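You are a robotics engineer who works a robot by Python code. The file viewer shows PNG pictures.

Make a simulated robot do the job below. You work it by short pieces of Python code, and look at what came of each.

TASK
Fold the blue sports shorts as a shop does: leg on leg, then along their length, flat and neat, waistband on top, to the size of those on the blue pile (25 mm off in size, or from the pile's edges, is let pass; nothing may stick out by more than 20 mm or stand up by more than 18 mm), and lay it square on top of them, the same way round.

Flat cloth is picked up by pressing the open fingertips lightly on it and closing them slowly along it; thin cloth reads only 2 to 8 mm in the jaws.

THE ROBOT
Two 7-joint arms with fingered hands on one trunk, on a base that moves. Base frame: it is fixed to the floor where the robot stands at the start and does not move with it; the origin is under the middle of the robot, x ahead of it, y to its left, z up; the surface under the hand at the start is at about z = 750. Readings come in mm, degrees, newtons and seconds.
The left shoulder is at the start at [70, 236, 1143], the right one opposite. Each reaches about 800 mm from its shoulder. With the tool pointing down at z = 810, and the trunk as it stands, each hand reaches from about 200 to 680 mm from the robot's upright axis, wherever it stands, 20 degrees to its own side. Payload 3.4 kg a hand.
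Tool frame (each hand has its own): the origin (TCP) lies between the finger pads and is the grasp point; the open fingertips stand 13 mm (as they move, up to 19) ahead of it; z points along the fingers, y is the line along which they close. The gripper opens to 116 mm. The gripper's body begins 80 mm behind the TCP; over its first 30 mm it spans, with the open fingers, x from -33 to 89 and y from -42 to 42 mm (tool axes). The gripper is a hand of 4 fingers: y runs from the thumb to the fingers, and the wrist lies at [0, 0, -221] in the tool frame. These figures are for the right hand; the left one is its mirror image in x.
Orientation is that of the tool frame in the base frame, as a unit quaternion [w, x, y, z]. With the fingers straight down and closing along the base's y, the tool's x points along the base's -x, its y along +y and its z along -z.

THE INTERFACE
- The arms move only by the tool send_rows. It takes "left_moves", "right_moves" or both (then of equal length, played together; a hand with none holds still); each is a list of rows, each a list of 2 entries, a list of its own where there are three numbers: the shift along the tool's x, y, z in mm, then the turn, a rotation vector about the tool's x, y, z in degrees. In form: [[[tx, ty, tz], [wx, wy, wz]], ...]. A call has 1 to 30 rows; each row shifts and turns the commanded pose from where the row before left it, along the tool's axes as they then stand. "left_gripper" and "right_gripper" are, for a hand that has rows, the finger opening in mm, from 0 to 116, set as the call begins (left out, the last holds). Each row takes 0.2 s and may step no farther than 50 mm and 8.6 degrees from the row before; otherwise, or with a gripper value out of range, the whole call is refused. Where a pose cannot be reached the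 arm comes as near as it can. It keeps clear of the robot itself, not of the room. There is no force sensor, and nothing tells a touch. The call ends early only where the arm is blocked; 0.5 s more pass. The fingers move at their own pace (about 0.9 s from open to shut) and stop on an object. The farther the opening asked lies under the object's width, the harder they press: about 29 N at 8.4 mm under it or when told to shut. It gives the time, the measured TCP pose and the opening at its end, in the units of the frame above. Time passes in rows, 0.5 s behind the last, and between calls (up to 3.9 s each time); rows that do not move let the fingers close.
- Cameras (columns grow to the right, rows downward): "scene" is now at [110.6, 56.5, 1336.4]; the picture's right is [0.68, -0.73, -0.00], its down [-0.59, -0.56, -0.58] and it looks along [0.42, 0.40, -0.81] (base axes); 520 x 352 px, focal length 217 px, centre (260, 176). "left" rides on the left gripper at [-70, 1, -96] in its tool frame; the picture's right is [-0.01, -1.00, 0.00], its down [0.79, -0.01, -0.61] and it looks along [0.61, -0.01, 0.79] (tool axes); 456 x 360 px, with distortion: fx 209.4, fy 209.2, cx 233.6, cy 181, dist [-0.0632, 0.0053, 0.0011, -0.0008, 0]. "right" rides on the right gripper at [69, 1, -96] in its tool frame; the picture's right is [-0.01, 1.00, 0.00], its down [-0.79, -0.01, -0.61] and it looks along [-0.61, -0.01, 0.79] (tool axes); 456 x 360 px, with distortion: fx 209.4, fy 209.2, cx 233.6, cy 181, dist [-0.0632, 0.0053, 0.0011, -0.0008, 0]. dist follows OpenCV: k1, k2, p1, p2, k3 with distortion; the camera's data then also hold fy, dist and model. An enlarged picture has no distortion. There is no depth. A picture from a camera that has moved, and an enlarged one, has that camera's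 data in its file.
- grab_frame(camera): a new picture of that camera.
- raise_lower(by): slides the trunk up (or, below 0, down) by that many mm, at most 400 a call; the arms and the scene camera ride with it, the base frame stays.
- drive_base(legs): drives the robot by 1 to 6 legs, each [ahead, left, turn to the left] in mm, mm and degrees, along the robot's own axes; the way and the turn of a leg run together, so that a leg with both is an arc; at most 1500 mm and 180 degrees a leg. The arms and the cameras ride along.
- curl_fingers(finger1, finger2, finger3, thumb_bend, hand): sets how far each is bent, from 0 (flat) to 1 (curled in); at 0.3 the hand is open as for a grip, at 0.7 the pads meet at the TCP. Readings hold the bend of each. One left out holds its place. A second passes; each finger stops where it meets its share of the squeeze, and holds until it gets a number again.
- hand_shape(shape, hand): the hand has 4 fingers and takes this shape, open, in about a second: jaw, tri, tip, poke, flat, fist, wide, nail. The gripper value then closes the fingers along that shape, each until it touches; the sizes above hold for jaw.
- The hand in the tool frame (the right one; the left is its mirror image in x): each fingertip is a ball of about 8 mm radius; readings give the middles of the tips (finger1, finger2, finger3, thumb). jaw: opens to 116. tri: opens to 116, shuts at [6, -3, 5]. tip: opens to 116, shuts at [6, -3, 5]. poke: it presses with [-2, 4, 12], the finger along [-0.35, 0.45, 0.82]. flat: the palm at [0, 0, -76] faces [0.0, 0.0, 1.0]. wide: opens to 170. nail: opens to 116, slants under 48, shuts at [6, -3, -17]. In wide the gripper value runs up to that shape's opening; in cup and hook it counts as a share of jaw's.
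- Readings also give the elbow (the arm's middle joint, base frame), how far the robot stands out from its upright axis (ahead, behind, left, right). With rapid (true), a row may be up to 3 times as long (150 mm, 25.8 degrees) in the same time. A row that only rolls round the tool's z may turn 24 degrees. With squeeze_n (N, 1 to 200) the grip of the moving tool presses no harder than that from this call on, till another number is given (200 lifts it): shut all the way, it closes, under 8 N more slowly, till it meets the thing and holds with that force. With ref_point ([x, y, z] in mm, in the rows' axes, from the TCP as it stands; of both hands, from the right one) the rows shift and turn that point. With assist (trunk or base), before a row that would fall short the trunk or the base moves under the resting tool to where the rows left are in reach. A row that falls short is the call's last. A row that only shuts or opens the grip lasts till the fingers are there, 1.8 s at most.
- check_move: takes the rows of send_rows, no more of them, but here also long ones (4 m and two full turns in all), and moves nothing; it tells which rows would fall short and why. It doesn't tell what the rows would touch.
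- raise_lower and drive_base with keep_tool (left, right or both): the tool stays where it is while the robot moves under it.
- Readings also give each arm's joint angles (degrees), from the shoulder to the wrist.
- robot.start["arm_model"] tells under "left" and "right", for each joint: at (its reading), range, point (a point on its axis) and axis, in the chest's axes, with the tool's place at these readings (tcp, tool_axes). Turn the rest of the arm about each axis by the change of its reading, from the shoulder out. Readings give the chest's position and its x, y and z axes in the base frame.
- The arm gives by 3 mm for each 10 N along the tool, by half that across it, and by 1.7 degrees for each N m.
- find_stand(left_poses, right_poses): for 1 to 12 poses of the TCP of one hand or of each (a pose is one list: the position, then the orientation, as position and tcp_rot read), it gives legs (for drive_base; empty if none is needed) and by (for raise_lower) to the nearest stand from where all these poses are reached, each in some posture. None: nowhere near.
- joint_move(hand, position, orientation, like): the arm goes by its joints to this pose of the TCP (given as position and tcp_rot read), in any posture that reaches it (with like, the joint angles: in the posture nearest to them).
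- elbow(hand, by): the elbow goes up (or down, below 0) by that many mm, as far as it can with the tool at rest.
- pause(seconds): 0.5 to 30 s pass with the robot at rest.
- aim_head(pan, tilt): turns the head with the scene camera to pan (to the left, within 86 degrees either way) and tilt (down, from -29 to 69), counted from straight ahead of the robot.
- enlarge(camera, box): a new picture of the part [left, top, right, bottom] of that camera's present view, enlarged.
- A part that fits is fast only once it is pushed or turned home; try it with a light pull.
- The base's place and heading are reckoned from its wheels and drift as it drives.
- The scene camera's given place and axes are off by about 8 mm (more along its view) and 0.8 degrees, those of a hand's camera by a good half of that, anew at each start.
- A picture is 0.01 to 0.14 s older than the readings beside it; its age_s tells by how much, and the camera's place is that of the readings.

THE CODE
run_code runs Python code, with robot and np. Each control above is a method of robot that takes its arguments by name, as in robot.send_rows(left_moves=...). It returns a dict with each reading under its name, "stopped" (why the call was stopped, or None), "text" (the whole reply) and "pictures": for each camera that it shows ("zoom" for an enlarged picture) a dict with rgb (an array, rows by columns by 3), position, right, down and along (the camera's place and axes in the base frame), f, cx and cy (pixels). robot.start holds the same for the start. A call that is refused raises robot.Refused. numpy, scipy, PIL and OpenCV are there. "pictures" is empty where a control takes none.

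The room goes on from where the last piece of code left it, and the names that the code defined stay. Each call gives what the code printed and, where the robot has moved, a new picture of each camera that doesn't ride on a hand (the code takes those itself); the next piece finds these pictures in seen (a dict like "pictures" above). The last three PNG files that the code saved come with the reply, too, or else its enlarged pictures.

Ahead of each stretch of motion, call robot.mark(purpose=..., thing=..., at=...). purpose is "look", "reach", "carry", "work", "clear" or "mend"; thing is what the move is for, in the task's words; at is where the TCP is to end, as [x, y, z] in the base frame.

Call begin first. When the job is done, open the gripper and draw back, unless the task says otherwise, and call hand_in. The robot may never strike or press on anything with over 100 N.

Request:
begin()

```text
The code runs in /workdir/runs/start0.
t: 0.0
left_position: [343.4, 396.8, 1025.3]
left_tcp_rot: [-0.002, 0.002, 1.0, -0.002]
left_finger_gap: 115.9
left_shape: jaw
left_bend: [0.3, 0.3, 0.3, 0.3]
left_fingertips: [[-19.2, 66.0, 5.0], [19.2, 66.3, 5.3], [18.3, -65.9, 5.5], [-19.7, -66.2, 5.0]]
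left_joint angles: [-5.9, 81.5, 30.8, 121.8, 96.1, -115.5, 120.3]
left_elbow: [92.0, 509.0, 1115.0]
right_position: [446.6, 90.8, 1045.6]
right_tcp_rot: [-0.001, 0.0, 1.0, 0.001]
right_finger_gap: 115.9
right_shape: jaw
right_bend: [0.3, 0.3, 0.3, 0.3]
right_fingertips: [[18.8, 65.8, 4.4], [-19.6, 65.6, 5.5], [-18.5, -66.0, 5.2], [19.1, -66.3, 5.1]]
right_joint angles: [87.3, -8.9, -61.6, 68.1, 75.7, -115.3, -16.9]
right_elbow: [337.0, -169.0, 1144.0]
trunk travel left (down, up): [-650.0, 290.0]
robot x, y, heading: [-0.0, -0.1, 0.2]
stands out: [490.0, 260.0, 580.0, 290.0]
chest position: [2.7, 2.2, 1143.3]
chest axes: [[1.0, 0.0, -0.0023], [0.0, 1.0, -0.0019], [0.0023, 0.0019, 1.0]]
head pan, tilt: [43.2, 54.4]
at 0 s; pictures: scene
```

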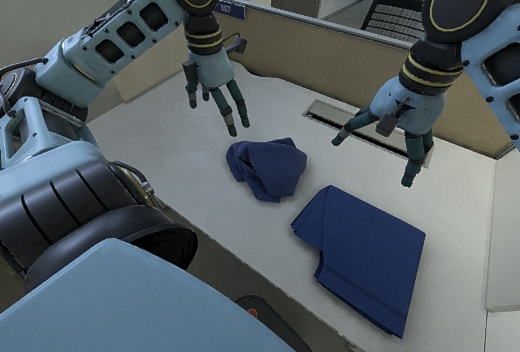

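```python
import numpy as np, cv2
from PIL import Image
print(robot.start.keys())
print(robot.start['arm_model'])
p=robot.start['pictures']['scene']
print({k:v for k,v in p.items() if k!='rgb'})
def save(pic,name,scale=1):
    im=Image.fromarray(pic['rgb'].astype(np.uint8))
    if scale!=1: im=im.resize((int(im.width*scale),int(im.height*scale)),Image.LANCZOS)
    im.save(name)
z=robot.enlarge(camera='scene',box=[200,110,460,350])
print({k:v for k,v in z['pictures']['zoom'].items() if k!='rgb'}, z['pictures']['zoom']['rgb'].shape)
save(z['pictures']['zoom'],'z.png',1)
l=robot.grab_frame(camera='left'); r=robot.grab_frame(camera='right')
save(l['pictures']['left'],'l.png',2);save(r['pictures']['right'],'r.png',2)
```

```text
dict_keys(['stopped', 'text', 't', 'left_position', 'left_tcp_rot', 'left_finger_gap', 'left_shape', 'left_bend', 'left_fingertips', 'left_joint angles', 'left_elbow', 'right_position', 'right_tcp_rot', 'right_finger_gap', 'right_shape', 'right_bend', 'right_fingertips', 'right_joint angles', 'right_elbow', 'trunk travel left (down, up)', 'robot x, y, heading', 'stands out', 'chest position', 'chest axes', 'head pan, tilt', 'pictures', 'arm_model'])
{'left': {'at': [-5.91, 81.47, 30.8, 121.83, 96.11, -115.52, 120.31], 'range': [[-66.0, 170.0], [-23.0, 147.0], [-147.0, 147.0], [2.0, 144.0], [-164.0, 164.0], [-115.0, 115.0], [-172.0, 172.0]], 'point': [[67.3, 167.0, 0.6], [67.3, 233.9, 0.7], [66.1, 315.0, -11.2], [89.2, 506.6, -27.2], [178.0, 487.4, 17.5], [338.4, 392.9, 106.6], [338.5, 392.9, 51.6]], 'axis': [[0.0, -1.0, -0.0019], [0.9949, 0.0002, -0.1006], [0.0149, -0.9892, 0.1457], [0.424, -0.1257, -0.8969], [-0.7772, 0.4578, -0.4316], [-0.5074, -0.8617, -0.0004], [-0.0009, 0.0001, 1.0]], 'slides': [False, False, False, False, False, False, False],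 'tcp': [338.6, 392.9, -114.8], 'tool_axes': [[-1.0, 0.0031, -0.0009], [0.0031, 1.0, 0.0], [0.0009, -0.0001, -1.0]]}, 'right': {'at': [87.27, -8.9, -61.57, 68.07, 75.69, -115.26, -16.93], 'range': [[-66.0, 170.0], [-23.0, 147.0], [-147.0, 147.0], [2.0, 144.0], [-164.0, 164.0], [-115.0, 115.0], [-172.0, 172.0]], 'point': [[67.3, -171.4, -0.1], [67.3, -238.3, -0.2], [148.3, -225.6, -3.9], [334.0, -171.1, 1.5], [386.9, -92.4, 37.1], [441.1, 85.6, 126.2], [441.3, 85.9, 71.2]], 'axis': [[0.0, -1.0, -0.0019], [-0.0454, 0.0019, -0.999], [0.9869, 0.1549, -0.0445], [0.1135, -0.4721, 0.8742], [0.2625, 0.8629, 0.4319], [0.9565, -0.2916, 0.0012], [0.0028, 0.0051, -1.0]], 'slides': [False, False, False, False, False, False, False], 'tcp': [441.7, 86.8, -95.2], 'tool_axes': [[-1.0, 0.0004, -0.0028], [0.0004, 1.0, 0.0051], [0.0028, 0.0051, -1.0]]}}
{'position': array([ 110.6,   56.5, 1336.4]), 'right': array([ 6.842e-01, -7.293e-01, -2.000e-04]), 'down': array([-0.5943, -0.5573, -0.5798]), 'along': array([ 0.4228,  0.3968, -0.8148]), 'f': 217.2, 'cx': 260.0, 'cy': 176.0, 'age_s': 0.031}
{'position': array([ 110.6,   56.5, 1336.4]), 'right': array([ 6.842e-01, -7.293e-01, -2.000e-04]), 'down': array([-0.5943, -0.5573, -0.5798]), 'along': array([ 0.4228,  0.3968, -0.8148]), 'f': 318.5, 'cx': 157.3, 'cy': 96.8, 'age_s': 0.031} (352, 520, 3)
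at 0 s; pictures: z.png, l.png, r.png
```

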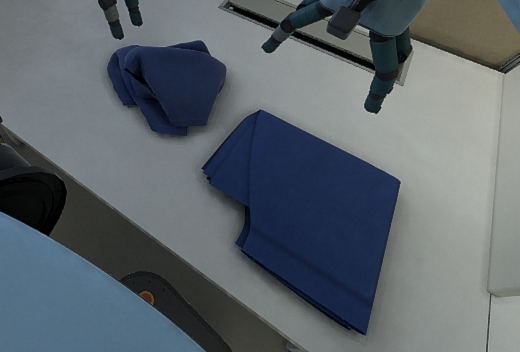

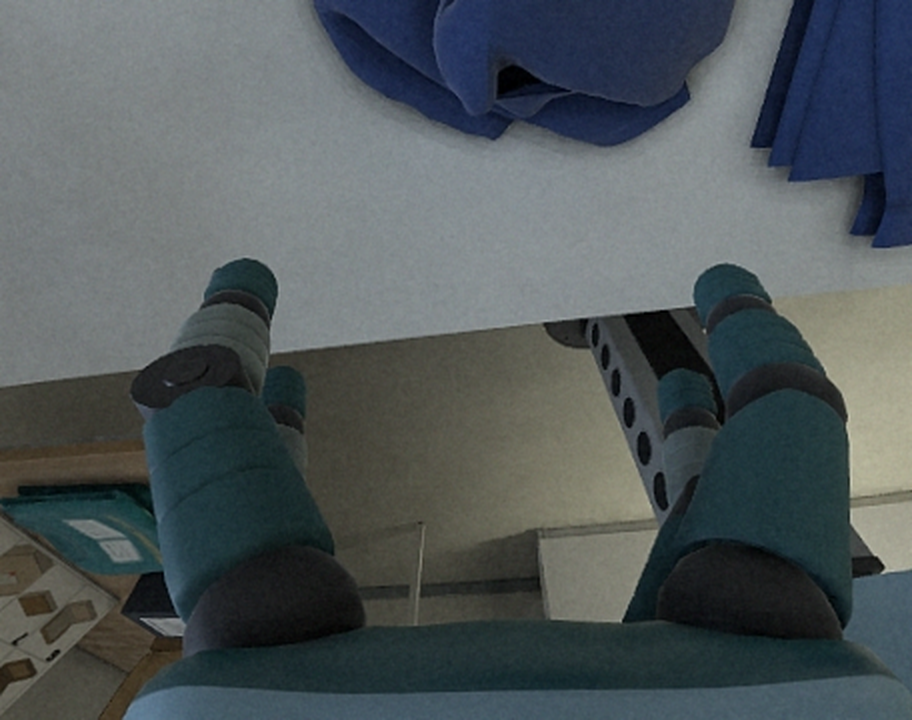

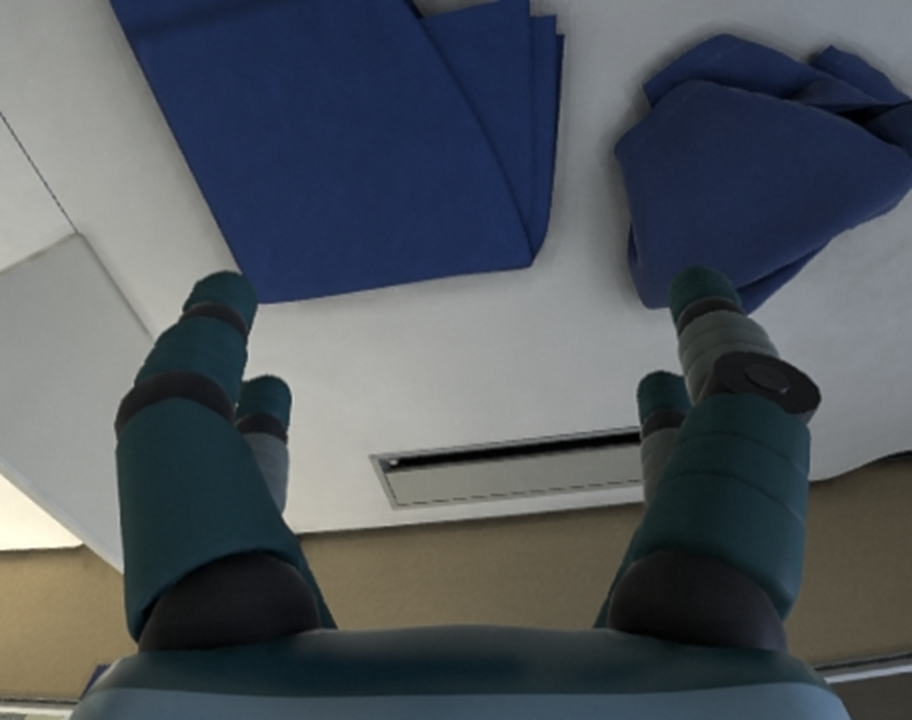

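```python
from scipy.spatial.transform import Rotation as Rot
def proj(pic,P):
    P=np.asarray(P,float); d=P-np.array(pic['position'])
    x=d@np.array(pic['right']); y=d@np.array(pic['down']); z=d@np.array(pic['along'])
    z=np.where(z<1,np.nan,z)
    a=x/z;b=y/z
    if 'dist' in pic and pic['dist'] is not None:
        k1,k2,p1,p2,k3=pic['dist']; r2=a*a+b*b
        r2=np.where(r2>4,np.nan,r2)
        s=1+k1*r2+k2*r2**2+k3*r2**3
        a,b=a*s+2*p1*a*b+p2*(r2+2*a*a), b*s+p1*(r2+2*b*b)+2*p2*a*b
    return np.stack([pic['cx']+pic['f']*a,pic['cy']+pic.get('fy',pic['f'])*b],-1)
def ray(pic,u,v):
    a=(u-pic['cx'])/pic['f'];b=(v-pic['cy'])/pic.get('fy',pic['f'])
    if 'dist' in pic and pic['dist'] is not None:
        K=np.array([[pic['f'],0,pic['cx']],[0,pic.get('fy',pic['f']),pic['cy']],[0,0,1]])
        a,b=cv2.undistortPoints(np.array([[[u,v]]],float),K,np.array(pic['dist'],float))[0,0]
    d=a*np.array(pic['right'])+b*np.array(pic['down'])+np.array(pic['along'])
    return np.array(pic['position'],float),d/np.linalg.norm(d)
def hit(pic,u,v,z=750):
    o,d=ray(pic,u,v); return o+d*(z-o[2])/d[2]
def tri(obs):
    A=np.zeros((3,3));b=np.zeros(3)
    for pic,u,v in obs:
        o,d=ray(pic,u,v);M=np.eye(3)-np.outer(d,d);A+=M;b+=M@o
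    P=np.linalg.solve(A,b)
    return P,[float(np.linalg.norm(np.cross(P-ray(p,u,v)[0],ray(p,u,v)[1]))) for p,u,v in obs]
def ortho(pic,xr=(100,800),yr=(-400,800),z=750,s=1.0,grid=50,gain=1.0,name=None):
    xs=np.arange(xr[1],xr[0],-1/s); ys=np.arange(yr[1],yr[0],-1/s)
    X,Y=np.meshgrid(xs,ys,indexing='ij')
    uv=proj(pic,np.stack([X,Y,np.full_like(X,z)],-1)); uv=np.nan_to_num(uv,nan=-100).astype(np.float32)
    im=cv2.remap(np.ascontiguousarray(pic['rgb']).astype(np.uint8),uv[...,0],uv[...,1],cv2.INTER_CUBIC)
    if gain!=1: im=(255*(im/255.)**(1/gain)).astype(np.uint8)
    if grid:
        ov=im.copy()
        for x in range(int(np.ceil(xr[0]/grid)*grid),int(xr[1])+1,grid):
            r=int(round((xr[1]-x)*s)); cv2.line(ov,(0,r),(im.shape[1],r),(255,255,0),1)
        for y in range(int(np.ceil(yr[0]/grid)*grid),int(yr[1])+1,grid):
            c=int(round((yr[1]-y)*s)); cv2.line(ov,(c,0),(c,im.shape[0]),(255,255,0),1)
        im=cv2.addWeighted(ov,0.25,im,0.75,0)
        for x in range(int(np.ceil(xr[0]/grid)*grid),int(xr[1])+1,grid):
            r=int(round((xr[1]-x)*s)); cv2.putText(im,str(x),(2,r-2),0,0.4,(255,60,60),1)
        for y in range(int(np.ceil(yr[0]/grid)*grid),int(yr[1])+1,grid):
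            c=int(round((yr[1]-y)*s)); cv2.putText(im,str(y),(c+2,12),0,0.4,(255,60,60),1)
    if name: Image.fromarray(im).save(name)
    return im
def bright(pic,name,scale=2,g=1.6):
    im=(255*(pic['rgb']/255.)**(1/g)).astype(np.uint8)
    im=cv2.resize(im,None,fx=scale,fy=scale,interpolation=cv2.INTER_CUBIC); Image.fromarray(im).save(name)
S0=robot.start['pictures']['scene']; L0=l['pictures']['left']; R0=r['pictures']['right']
print({k:v for k,v in L0.items() if k!='rgb'})
ortho(S0,xr=(0,900),yr=(-400,1000),s=0.9,grid=100,name='o.png')
z1=robot.enlarge(camera='scene',box=[215,128,320,208])['pictures']['zoom']; bright(z1,'z1.png')
z2=robot.enlarge(camera='scene',box=[240,178,480,345])['pictures']['zoom']; bright(z2,'z2.png')
```

```text
{'position': array([ 413.1,  397.2, 1121.1]), 'right': array([ 0.0063, -1.    ,  0.0038]), 'down': array([-0.792 , -0.0026,  0.6106]), 'along': array([-0.6105, -0.0068, -0.792 ]), 'f': 209.4, 'cx': 233.6, 'cy': 181.0, 'fy': 209.2, 'dist': array([-0.0632,  0.0053,  0.0011, -0.0008,  0.    ]), 'model': 'radial', 'age_s': 0.019}
at 0 s; pictures: o.png, z1.png, z2.png
```

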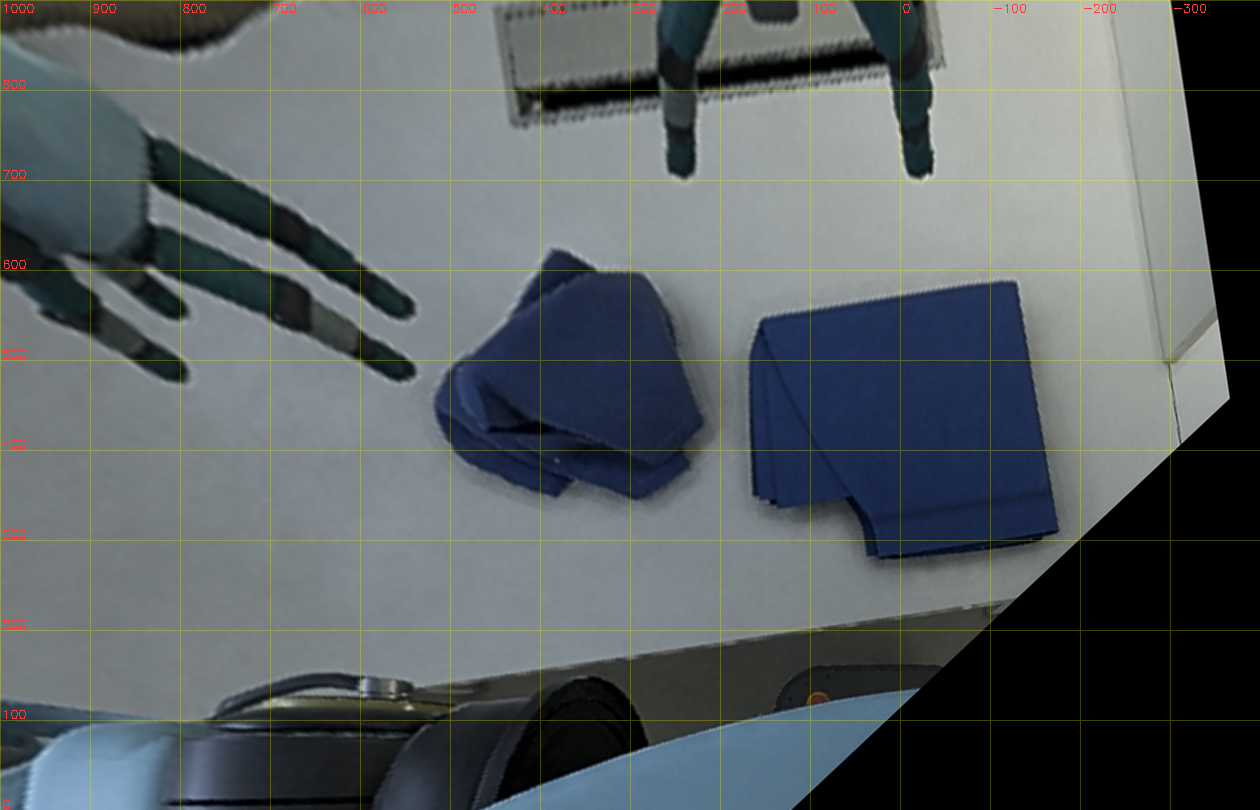

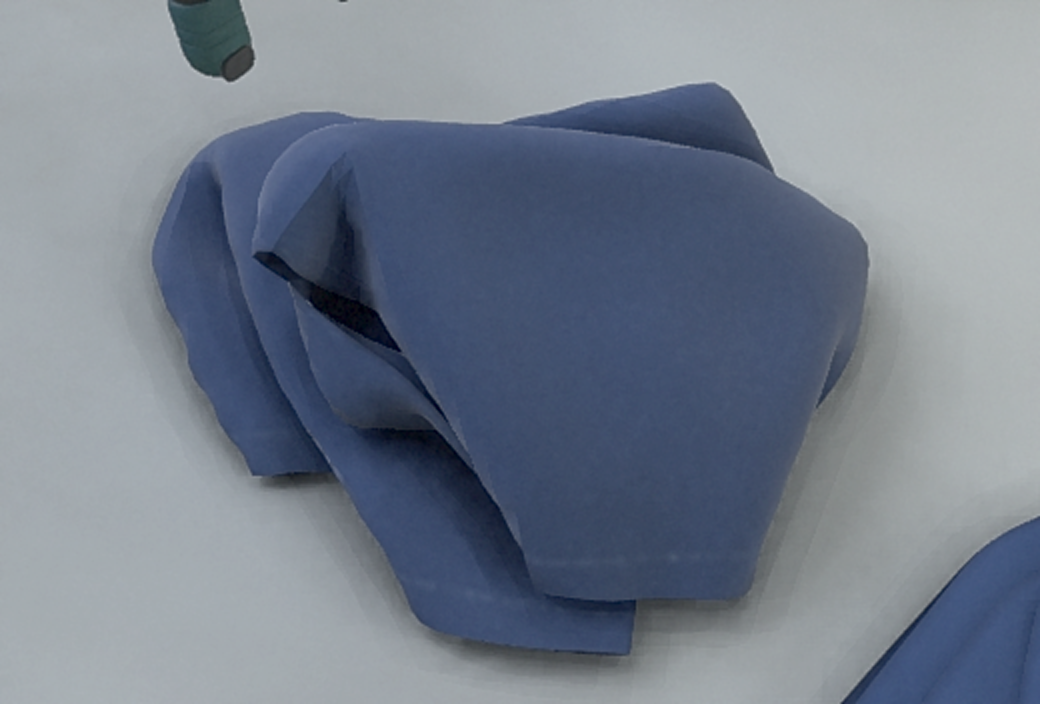

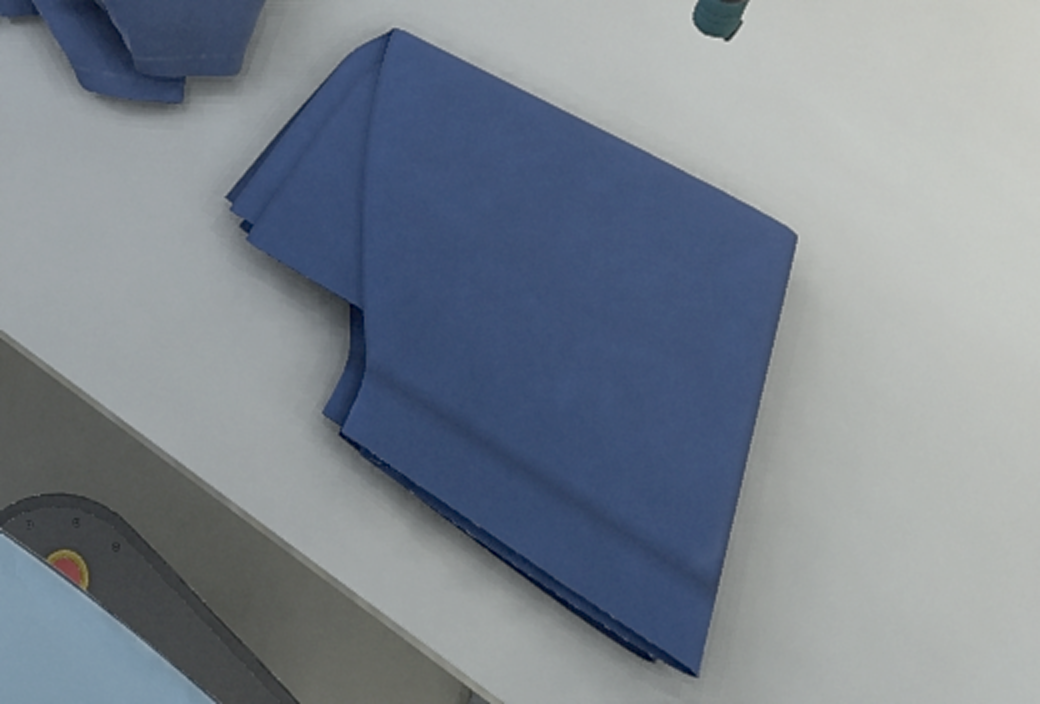

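```python
z3=robot.enlarge(camera='scene',box=[40,20,280,200])['pictures']['zoom']; bright(z3,'z3.png',g=1.2)
ortho(S0,xr=(0,1000),yr=(-400,1600),s=0.6,grid=100,name='o.png')
ortho(R0,xr=(200,900),yr=(-400,700),s=1.0,grid=100,gain=1.5,name='o2.png')
```

```text
at 0 s; pictures: z3.png, o.png, o2.png
```

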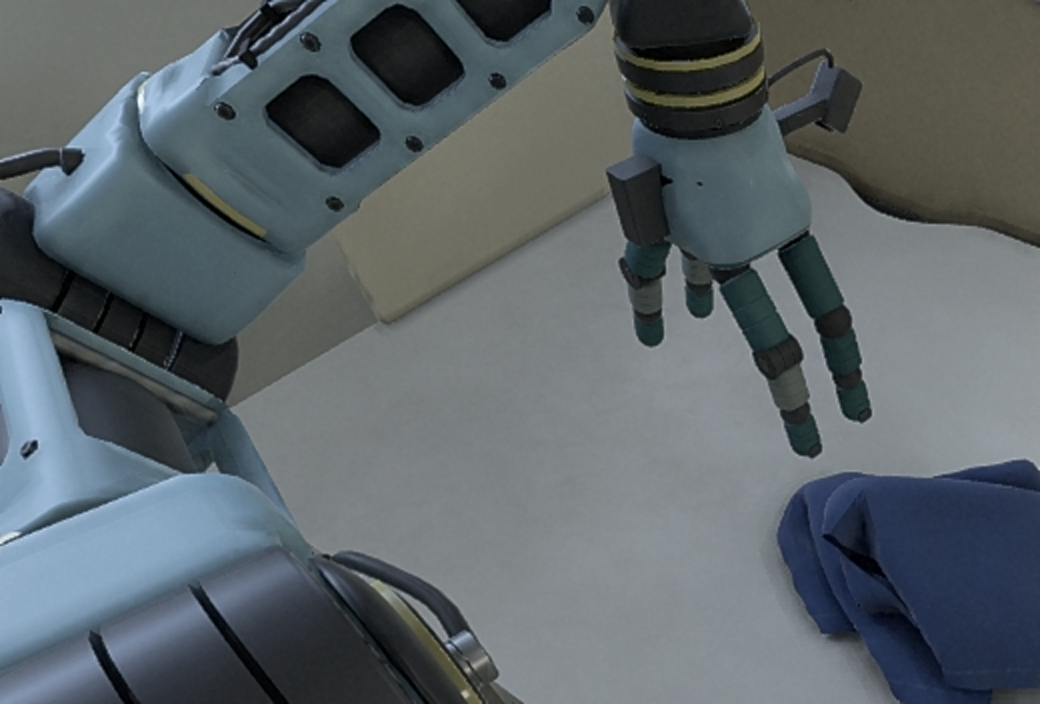

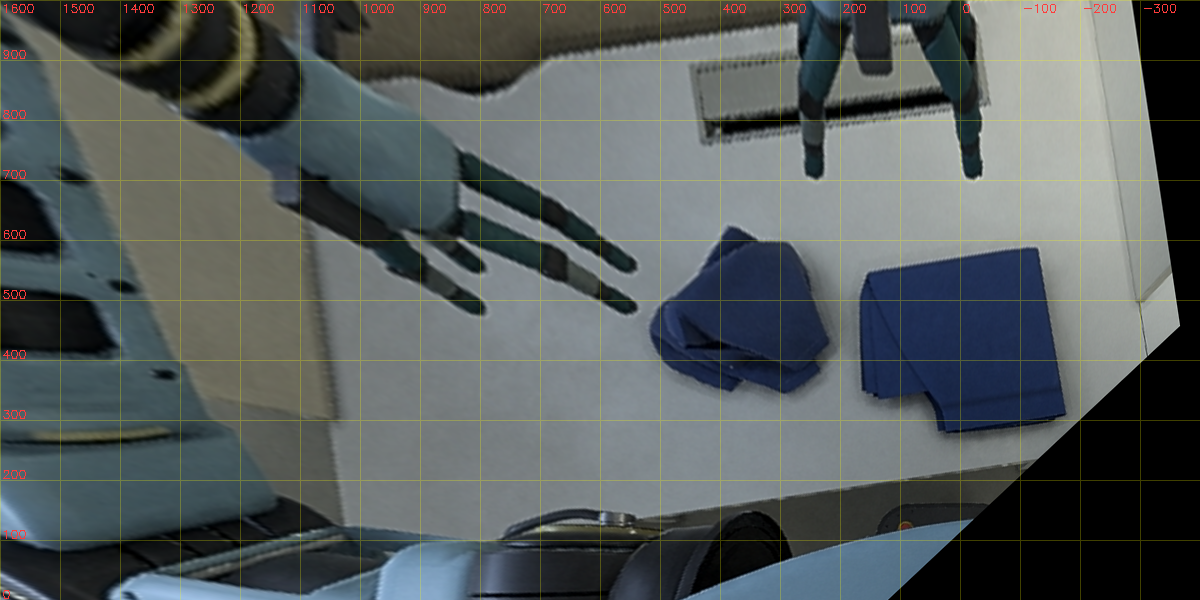

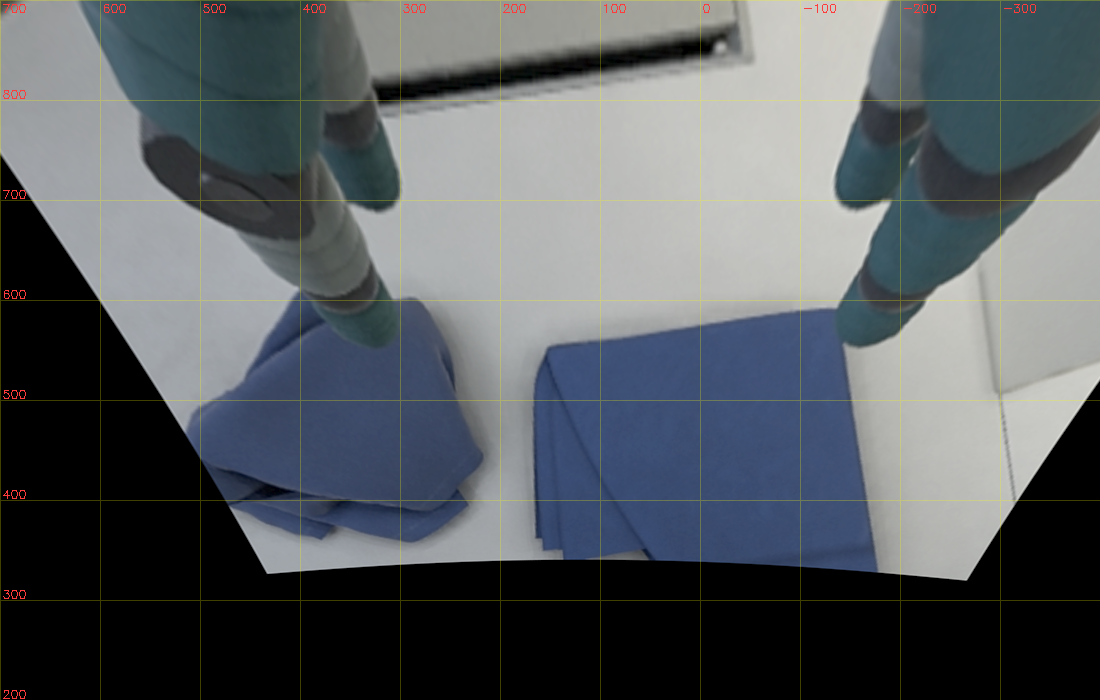

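```python
def enh(pic,name,scale=2,lo=None,hi=None):
    im=pic['rgb'].astype(np.float32)
    m=(im[...,2]-im[...,0])>15
    g=im.mean(-1)
    lo=np.percentile(g[m],0.5) if lo is None else lo; hi=np.percentile(g[m],99.5)*1.15 if hi is None else hi
    out=np.clip((im-lo*0.6)/(hi*1.35-lo*0.6),0,1)*255
    out=cv2.resize(out.astype(np.uint8),None,fx=scale,fy=scale,interpolation=cv2.INTER_CUBIC); Image.fromarray(out).save(name)
za=robot.enlarge(camera='right',box=[296,5,456,160])['pictures']['zoom']; enh(za,'za.png')
zb=robot.enlarge(camera='left',box=[150,0,360,100])['pictures']['zoom']; enh(zb,'zb.png')
zc=robot.enlarge(camera='scene',box=[280,200,380,310])['pictures']['zoom']; enh(zc,'zc.png')
```

```text
at 0 s; pictures: za.png, zb.png, zc.png
```

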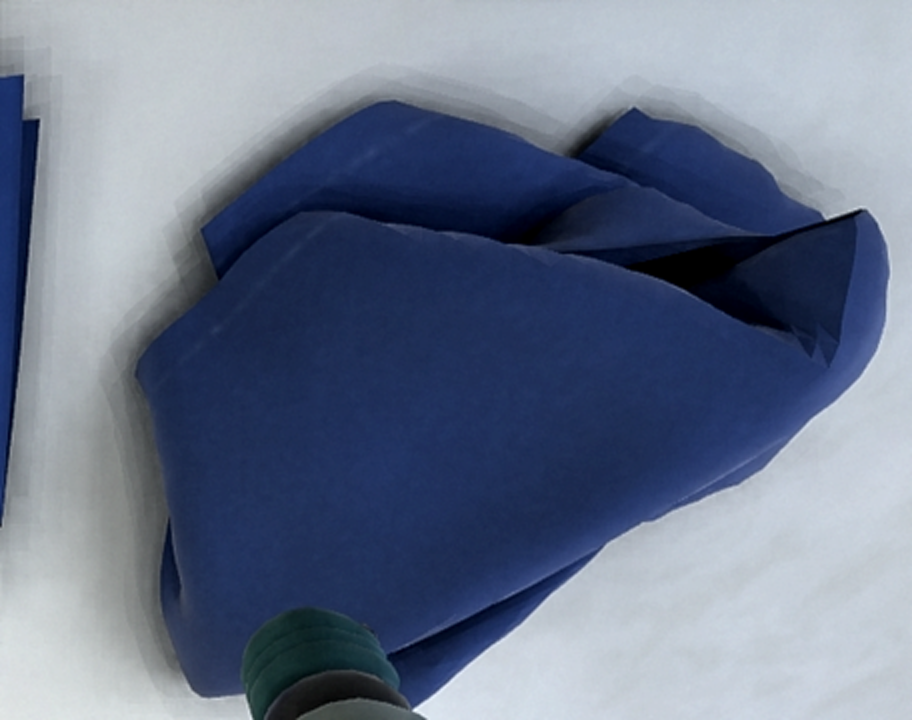

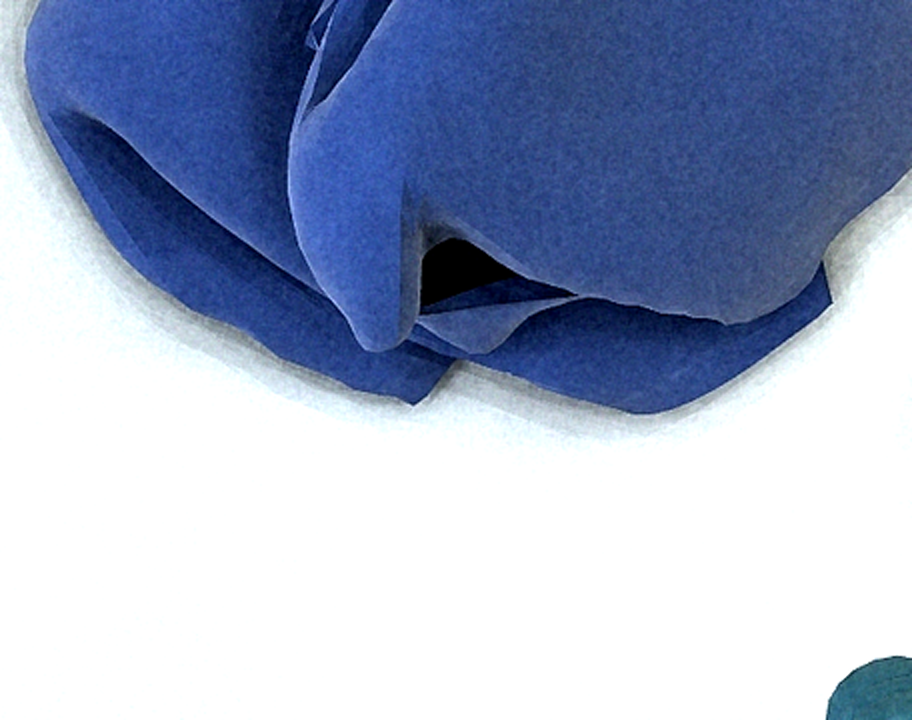

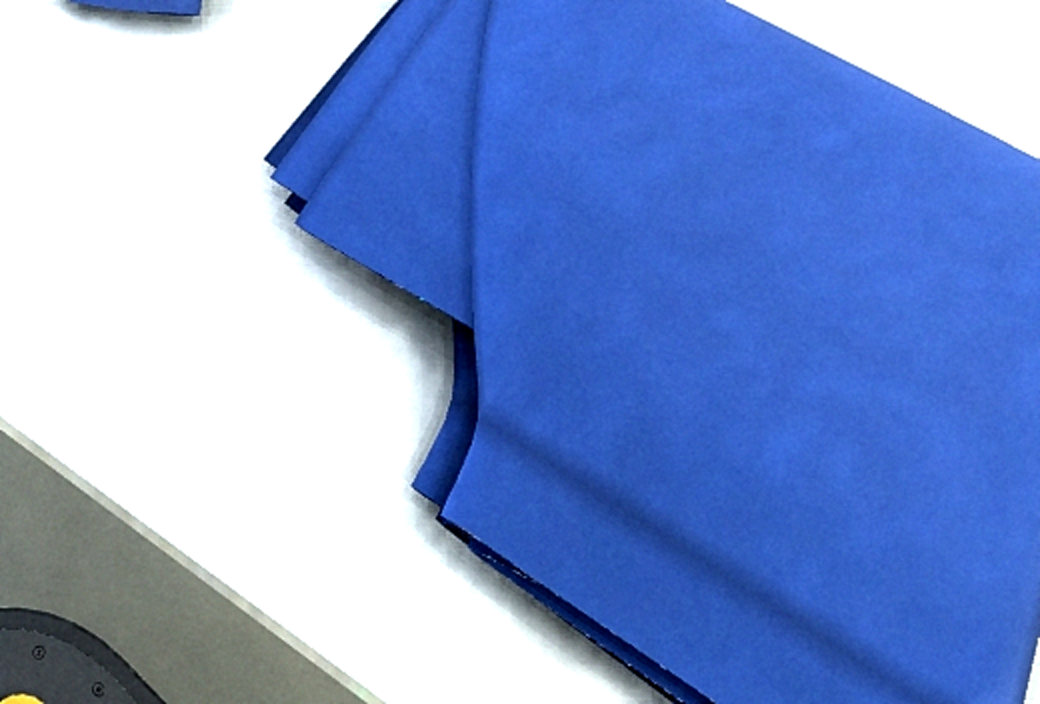

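```python
ortho(L0,xr=(-1500,700),yr=(-800,2000),z=0,s=0.4,grid=200,gain=1.4,name='o.png')
ortho(S0,xr=(-600,900),yr=(-800,2000),z=0,s=0.4,grid=200,gain=1.6,name='o2.png')
bright(S0,'s.png',2.5,1.7)
```

```text
at 0 s; pictures: o.png, o2.png, s.png
```

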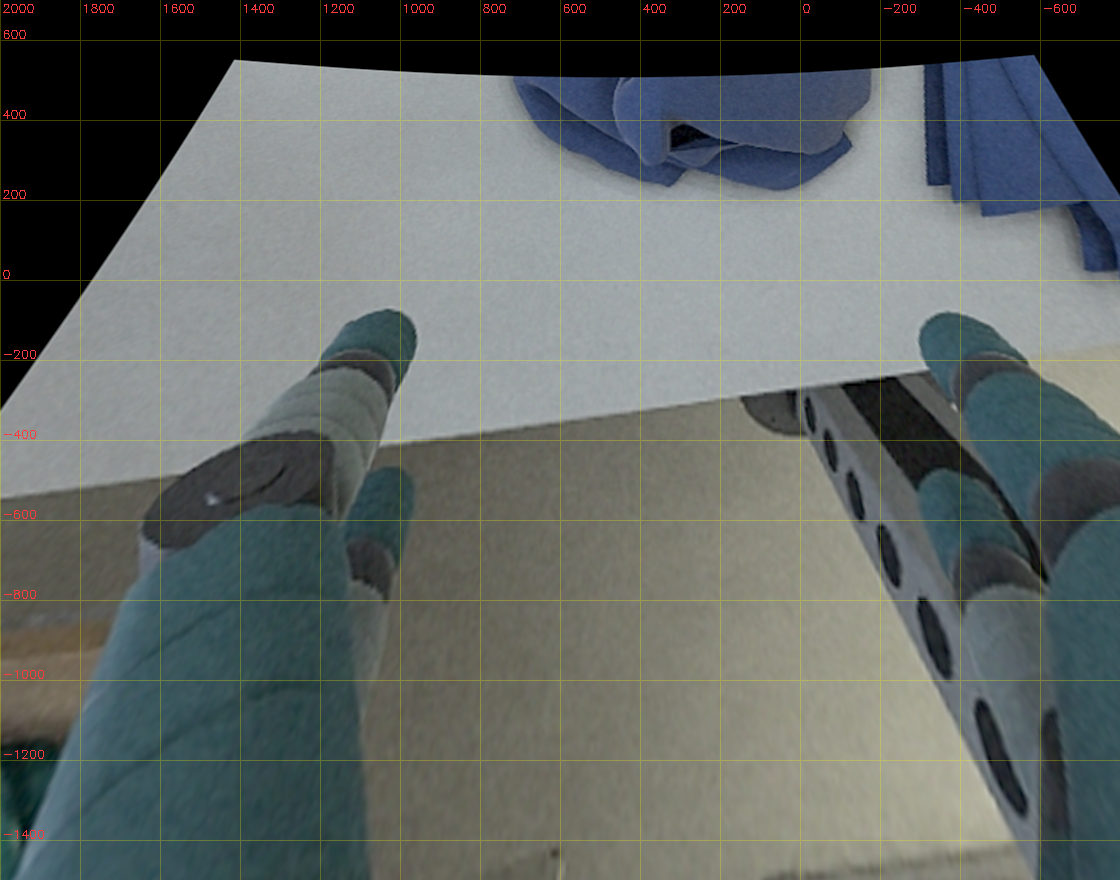

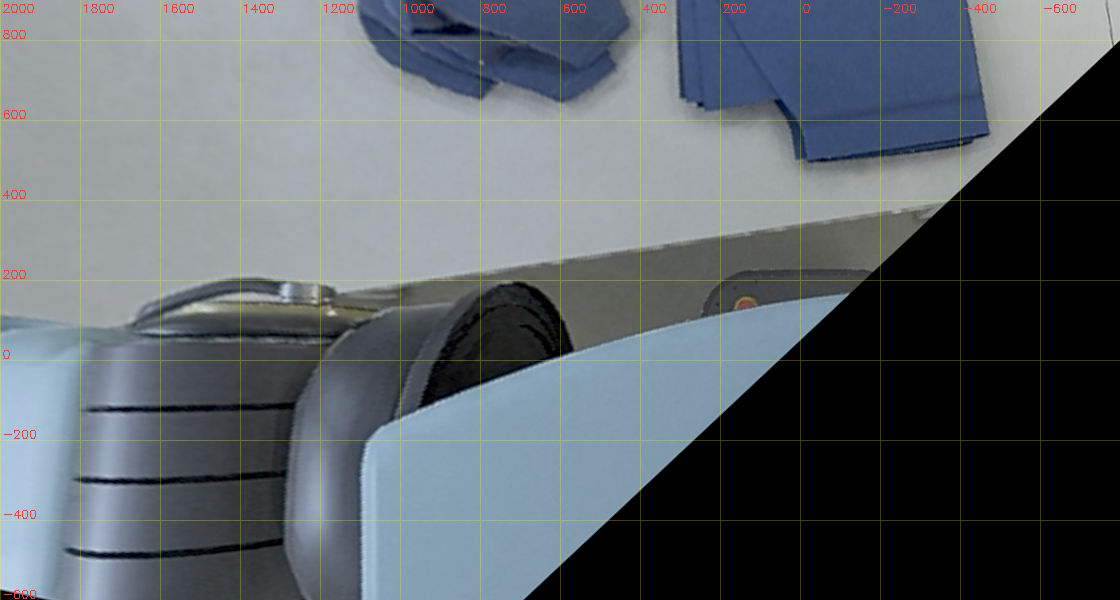

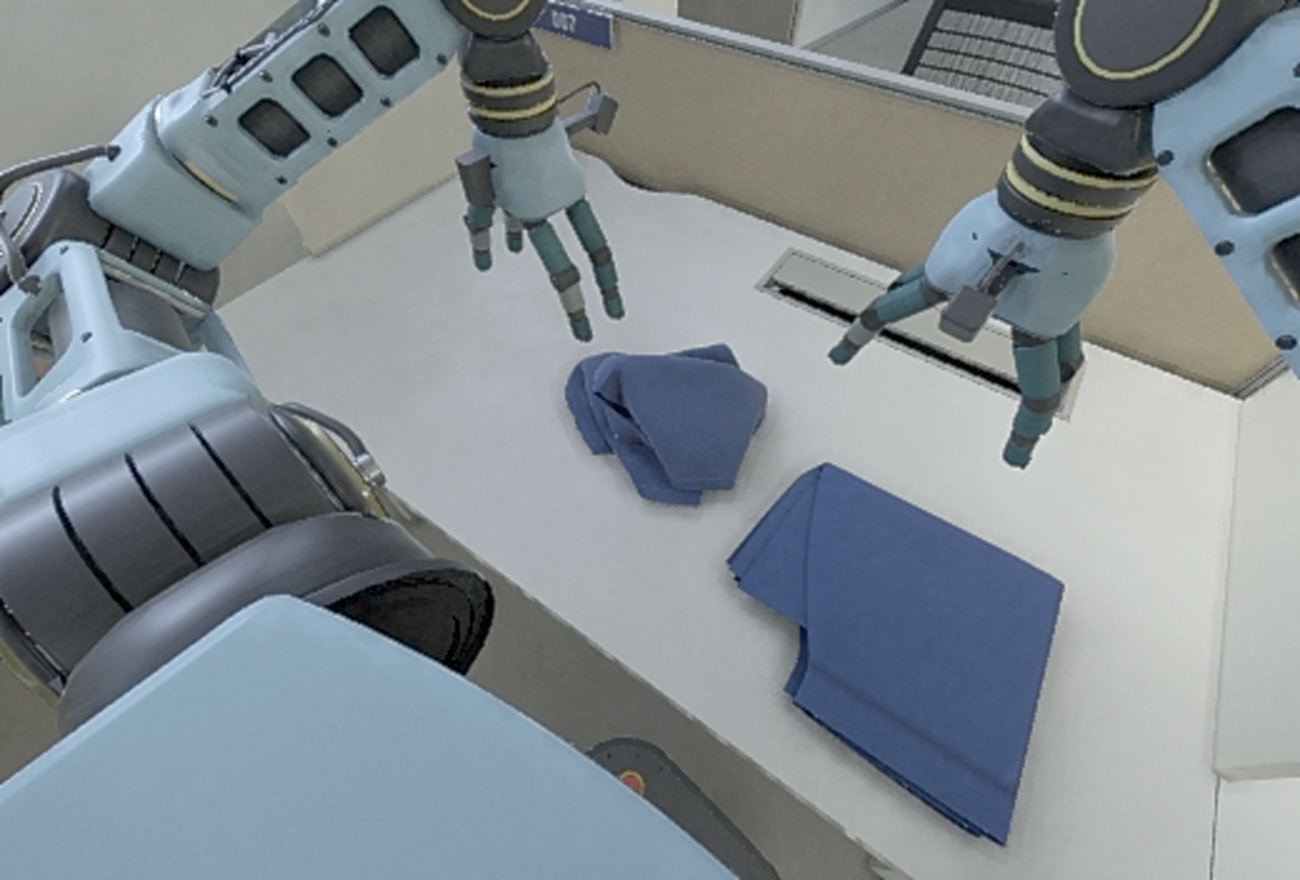

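```python
ST={'last':robot.start}
def upd(r):
    ST['last']=r; return r
def qR(q): return Rot.from_quat([q[1],q[2],q[3],q[0]])
def Rq(R):
    q=R.as_quat(); return [float(q[3]),float(q[0]),float(q[1]),float(q[2])]
def meas(h):
    r=ST['last']; return np.array(r[h+'_position'],float),qR(r[h+'_tcp_rot'])
def show(r=None):
    r=r or ST['last']
    print('t',r['t'],'stopped',r['stopped'],'base',r.get('robot x, y, heading'),'chest',r.get('chest position'))
    for h in('left','right'):
        print(h,r[h+'_position'],r[h+'_tcp_rot'],'gap',r[h+'_finger_gap'],'q',r[h+'_joint angles'],'elb',r[h+'_elbow'])
robot.mark(purpose='reach',thing='blue sports shorts',at=[360,647,1045])
r=upd(robot.drive_base(legs=[[-35,499,8]])); print(r['text'])
r=upd(robot.aim_head(pan=-10,tilt=62)); show()
```

```text
t: 3.4
left_position: [217.7, 928.9, 1025.9]
left_tcp_rot: [-0.002, -0.069, 0.998, -0.002]
left_finger_gap: 115.9
left_shape: jaw
left_bend: [0.3, 0.3, 0.3, 0.3]
left_fingertips: [[-19.2, 66.0, 5.0], [19.2, 66.3, 5.3], [18.3, -65.9, 5.5], [-19.7, -66.2, 5.0]]
left_joint angles: [-5.9, 81.6, 30.7, 121.9, 96.3, -115.5, 120.4]
left_elbow: [-47.0, 1006.0, 1116.0]
right_position: [363.5, 640.1, 1045.5]
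right_tcp_rot: [-0.002, -0.071, 0.997, 0.001]
right_finger_gap: 115.9
right_shape: jaw
right_bend: [0.3, 0.3, 0.3, 0.3]
right_fingertips: [[18.8, 65.8, 4.4], [-19.6, 65.6, 5.5], [-18.5, -66.0, 5.2], [19.1, -66.3, 5.1]]
right_joint angles: [87.2, -8.7, -61.5, 68.2, 75.7, -115.3, -17.0]
right_elbow: [291.0, 369.0, 1144.0]
trunk travel left (down, up): [-650.0, 290.0]
robot x, y, heading: [-64.9, 492.8, 8.3]
stands out: [490.0, 260.0, 580.0, 300.0]
chest position: [-63.8, 490.7, 1143.3]
chest axes: [[0.99, 0.1411, -0.0026], [-0.1411, 0.99, -0.0006], [0.0025, 0.001, 1.0]]
head pan, tilt: [43.2, 54.4]
t 5.0 stopped None base [-64.9, 492.8, 8.3] chest [-64.3, 491.9, 1143.3]
left [217.2, 930.7, 1025.2] [-0.002, -0.069, 0.998, -0.003] gap 115.9 q [-5.9, 81.4, 30.8, 121.8, 96.2, -115.6, 120.3] elb [-48.0, 1006.0, 1115.0]
right [362.8, 642.1, 1045.5] [-0.002, -0.071, 0.997, 0.0] gap 115.9 q [87.3, -8.9, -61.6, 68.0, 75.7, -115.3, -17.0] elb [290.0, 370.0, 1144.0]
at 5 s; pictures: scene
```

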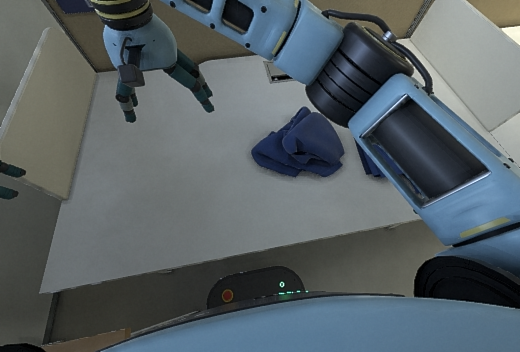

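```python
S1=seen['scene']
print({k:v for k,v in S1.items() if k!='rgb'})
z4=robot.enlarge(camera='scene',box=[240,100,360,181])['pictures']['zoom']; bright(z4,'z4.png',g=1.9)
ortho(S1,xr=(0,1000),yr=(-100,1200),s=0.9,grid=100,name='o.png')
R1=robot.grab_frame(camera='right')['pictures']['right']; bright(R1,'r.png')
```

```text
{'position': array([  54.8,  497.2, 1326.6]), 'right': array([-0.0315, -0.9995,  0.0023]), 'down': array([-0.8834,  0.0268, -0.4678]), 'along': array([ 0.4675, -0.0167, -0.8838]), 'f': 217.2, 'cx': 260.0, 'cy': 176.0, 'age_s': 0.016}
at 5 s; pictures: z4.png, o.png, r.png
```

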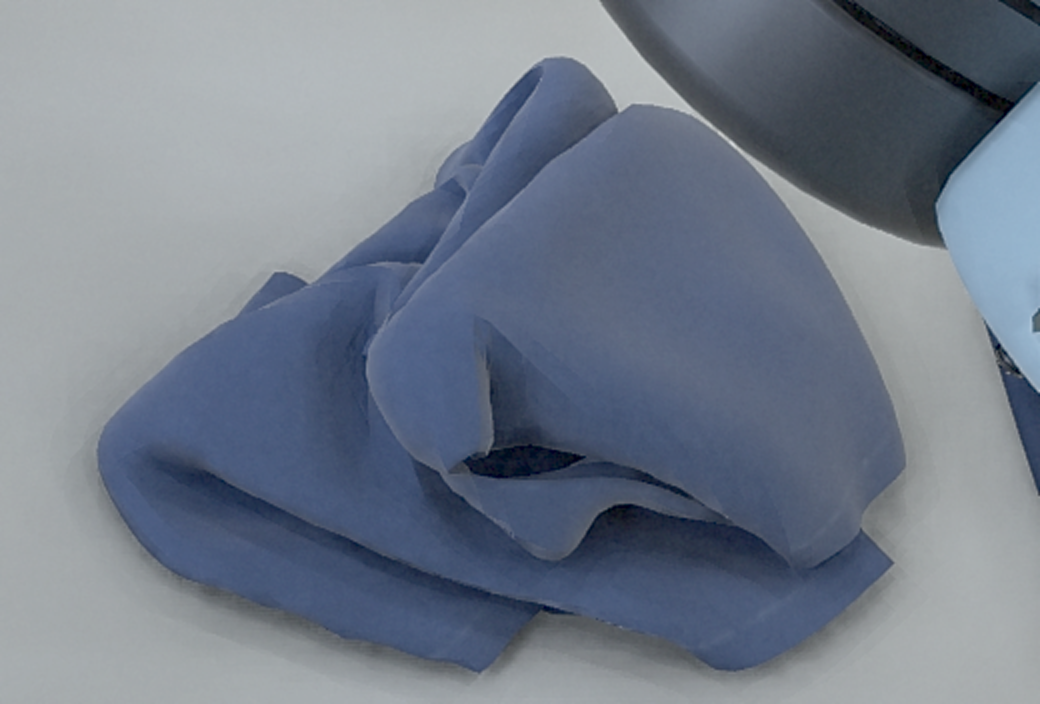

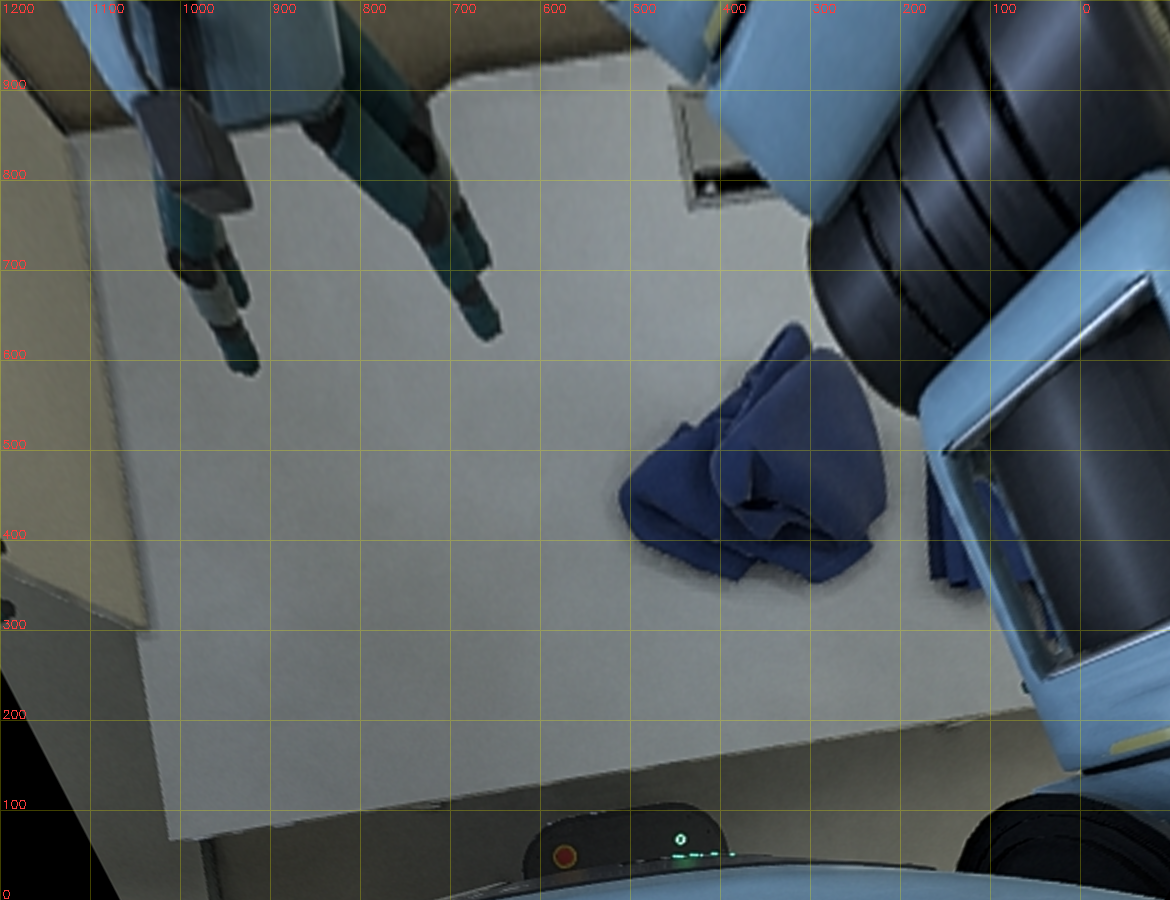

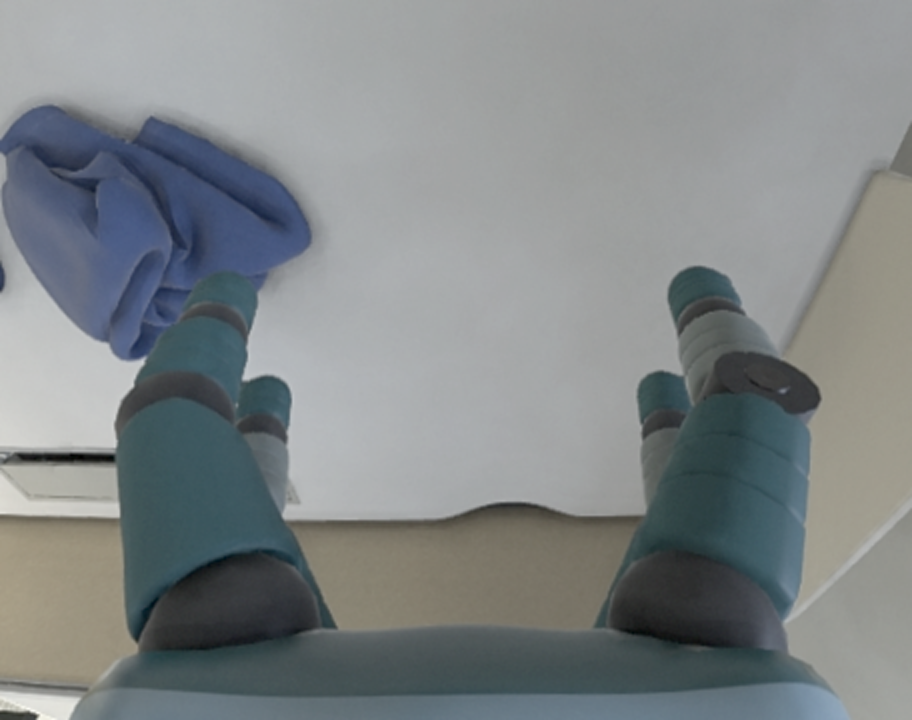

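```python
z5=robot.enlarge(camera='right',box=[0,45,170,185])['pictures']['zoom']; bright(z5,'z5.png',2.2,g=1.2)
# correspondences (coordinates of the 2x pictures)
def T(*o): 
    P,e=tri([(p,u/s,v/s) for p,u,v,s in o]); return np.round(P,1),np.round(e,1)
print('low left corner',T((z1,254,476,2),(z4,481,673,2),(za,635,107,2),(zb,414,405,2)))
print('mid corner',T((z1,630,654,2),(z4,894,564,2),(za,201,231,2),(zb,832,303,2)))
print('peak',T((z1,253,256,2),(z4,448,472,2),(za,864,210,2)))
print('top flap r',T((z1,750,594,2),(z4,905,466,2),(za,137,372,2)))
print('top flap l',T((z1,545,595,2),(z4,805,570,2),(za,310,212,2)))
# pile corners
print('pile far right',T((z2,797,236,2),(R0,255,303,2)))
print('pile far left',T((z2,394,29,2),(R0,532,266,2)))
for u,v in[(797,236),(394,29),(698,677),(340,433),(248,239),(226,199)]: print(np.round(hit(z2,u/2,v/2,765),1))
```

```text
low left corner (array([353.4, 378.8, 748.3]), array([6.1, 1.5, 7.9, 5.3]))
mid corner (array([388.9, 228.7, 754.8]), array([5.8, 1.7, 7.8, 4.9]))
peak (array([383.1, 402.1, 830. ]), array([5.3, 3.2, 6.4]))
top flap r (array([439.4, 216.1, 744.6]), array([3.8, 5.1, 7.9]))
top flap l (array([385.2, 266.2, 756.7]), array([5.5, 2.8, 6.5]))
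pile far right (array([ 584.2, -130.7,  757.6]), array([4., 4.]))
pile far left (array([568.9, 159.8, 716.1]), array([0.8, 0.8]))
[ 573.9 -125.3  765. ]
[532.7 150.9 765. ]
[ 305.5 -171.4  765. ]
[276.   22.9 765. ]
[330.6 131.2 765. ]
[342.2 158.5 765. ]
at 5 s; pictures: z5.png
```

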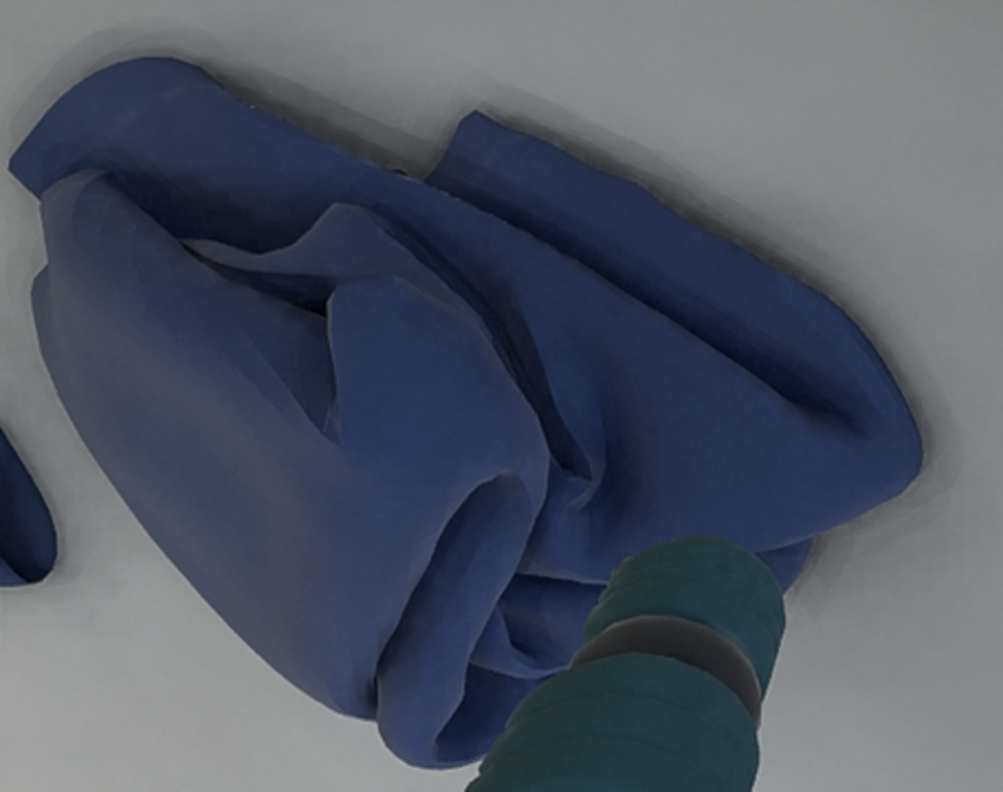

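```python
def enh2(pic,name,scale=2,sig=0.8,k=1.0):
    im=pic['rgb'].astype(np.float32)
    g=cv2.GaussianBlur(im.mean(-1),(0,0),sig)
    m=((im[...,2]-im[...,0])>10)
    lo,hi=np.percentile(g[m],[1,99]); 
    out=np.clip((g-lo)/(hi-lo)*200+20,0,255).astype(np.uint8)
    out=cv2.resize(out,None,fx=scale,fy=scale,interpolation=cv2.INTER_CUBIC); Image.fromarray(out).save(name)
def zoomavg(cam,box,n=4):
    ps=[robot.enlarge(camera=cam,box=box)['pictures']['zoom'] for i in range(n)]
    p=dict(ps[0]); p['rgb']=np.mean([q['rgb'].astype(np.float32) for q in ps],0); return p
a=zoomavg('scene',[285,135,355,182]); enh2(a,'a.png')
b=zoomavg('scene',[248,105,330,180]); enh2(b,'b.png')
c=zoomavg('right',[0,48,90,120]); enh2(c,'c.png')
```

```text
at 5 s; pictures: a.png, b.png, c.png
```

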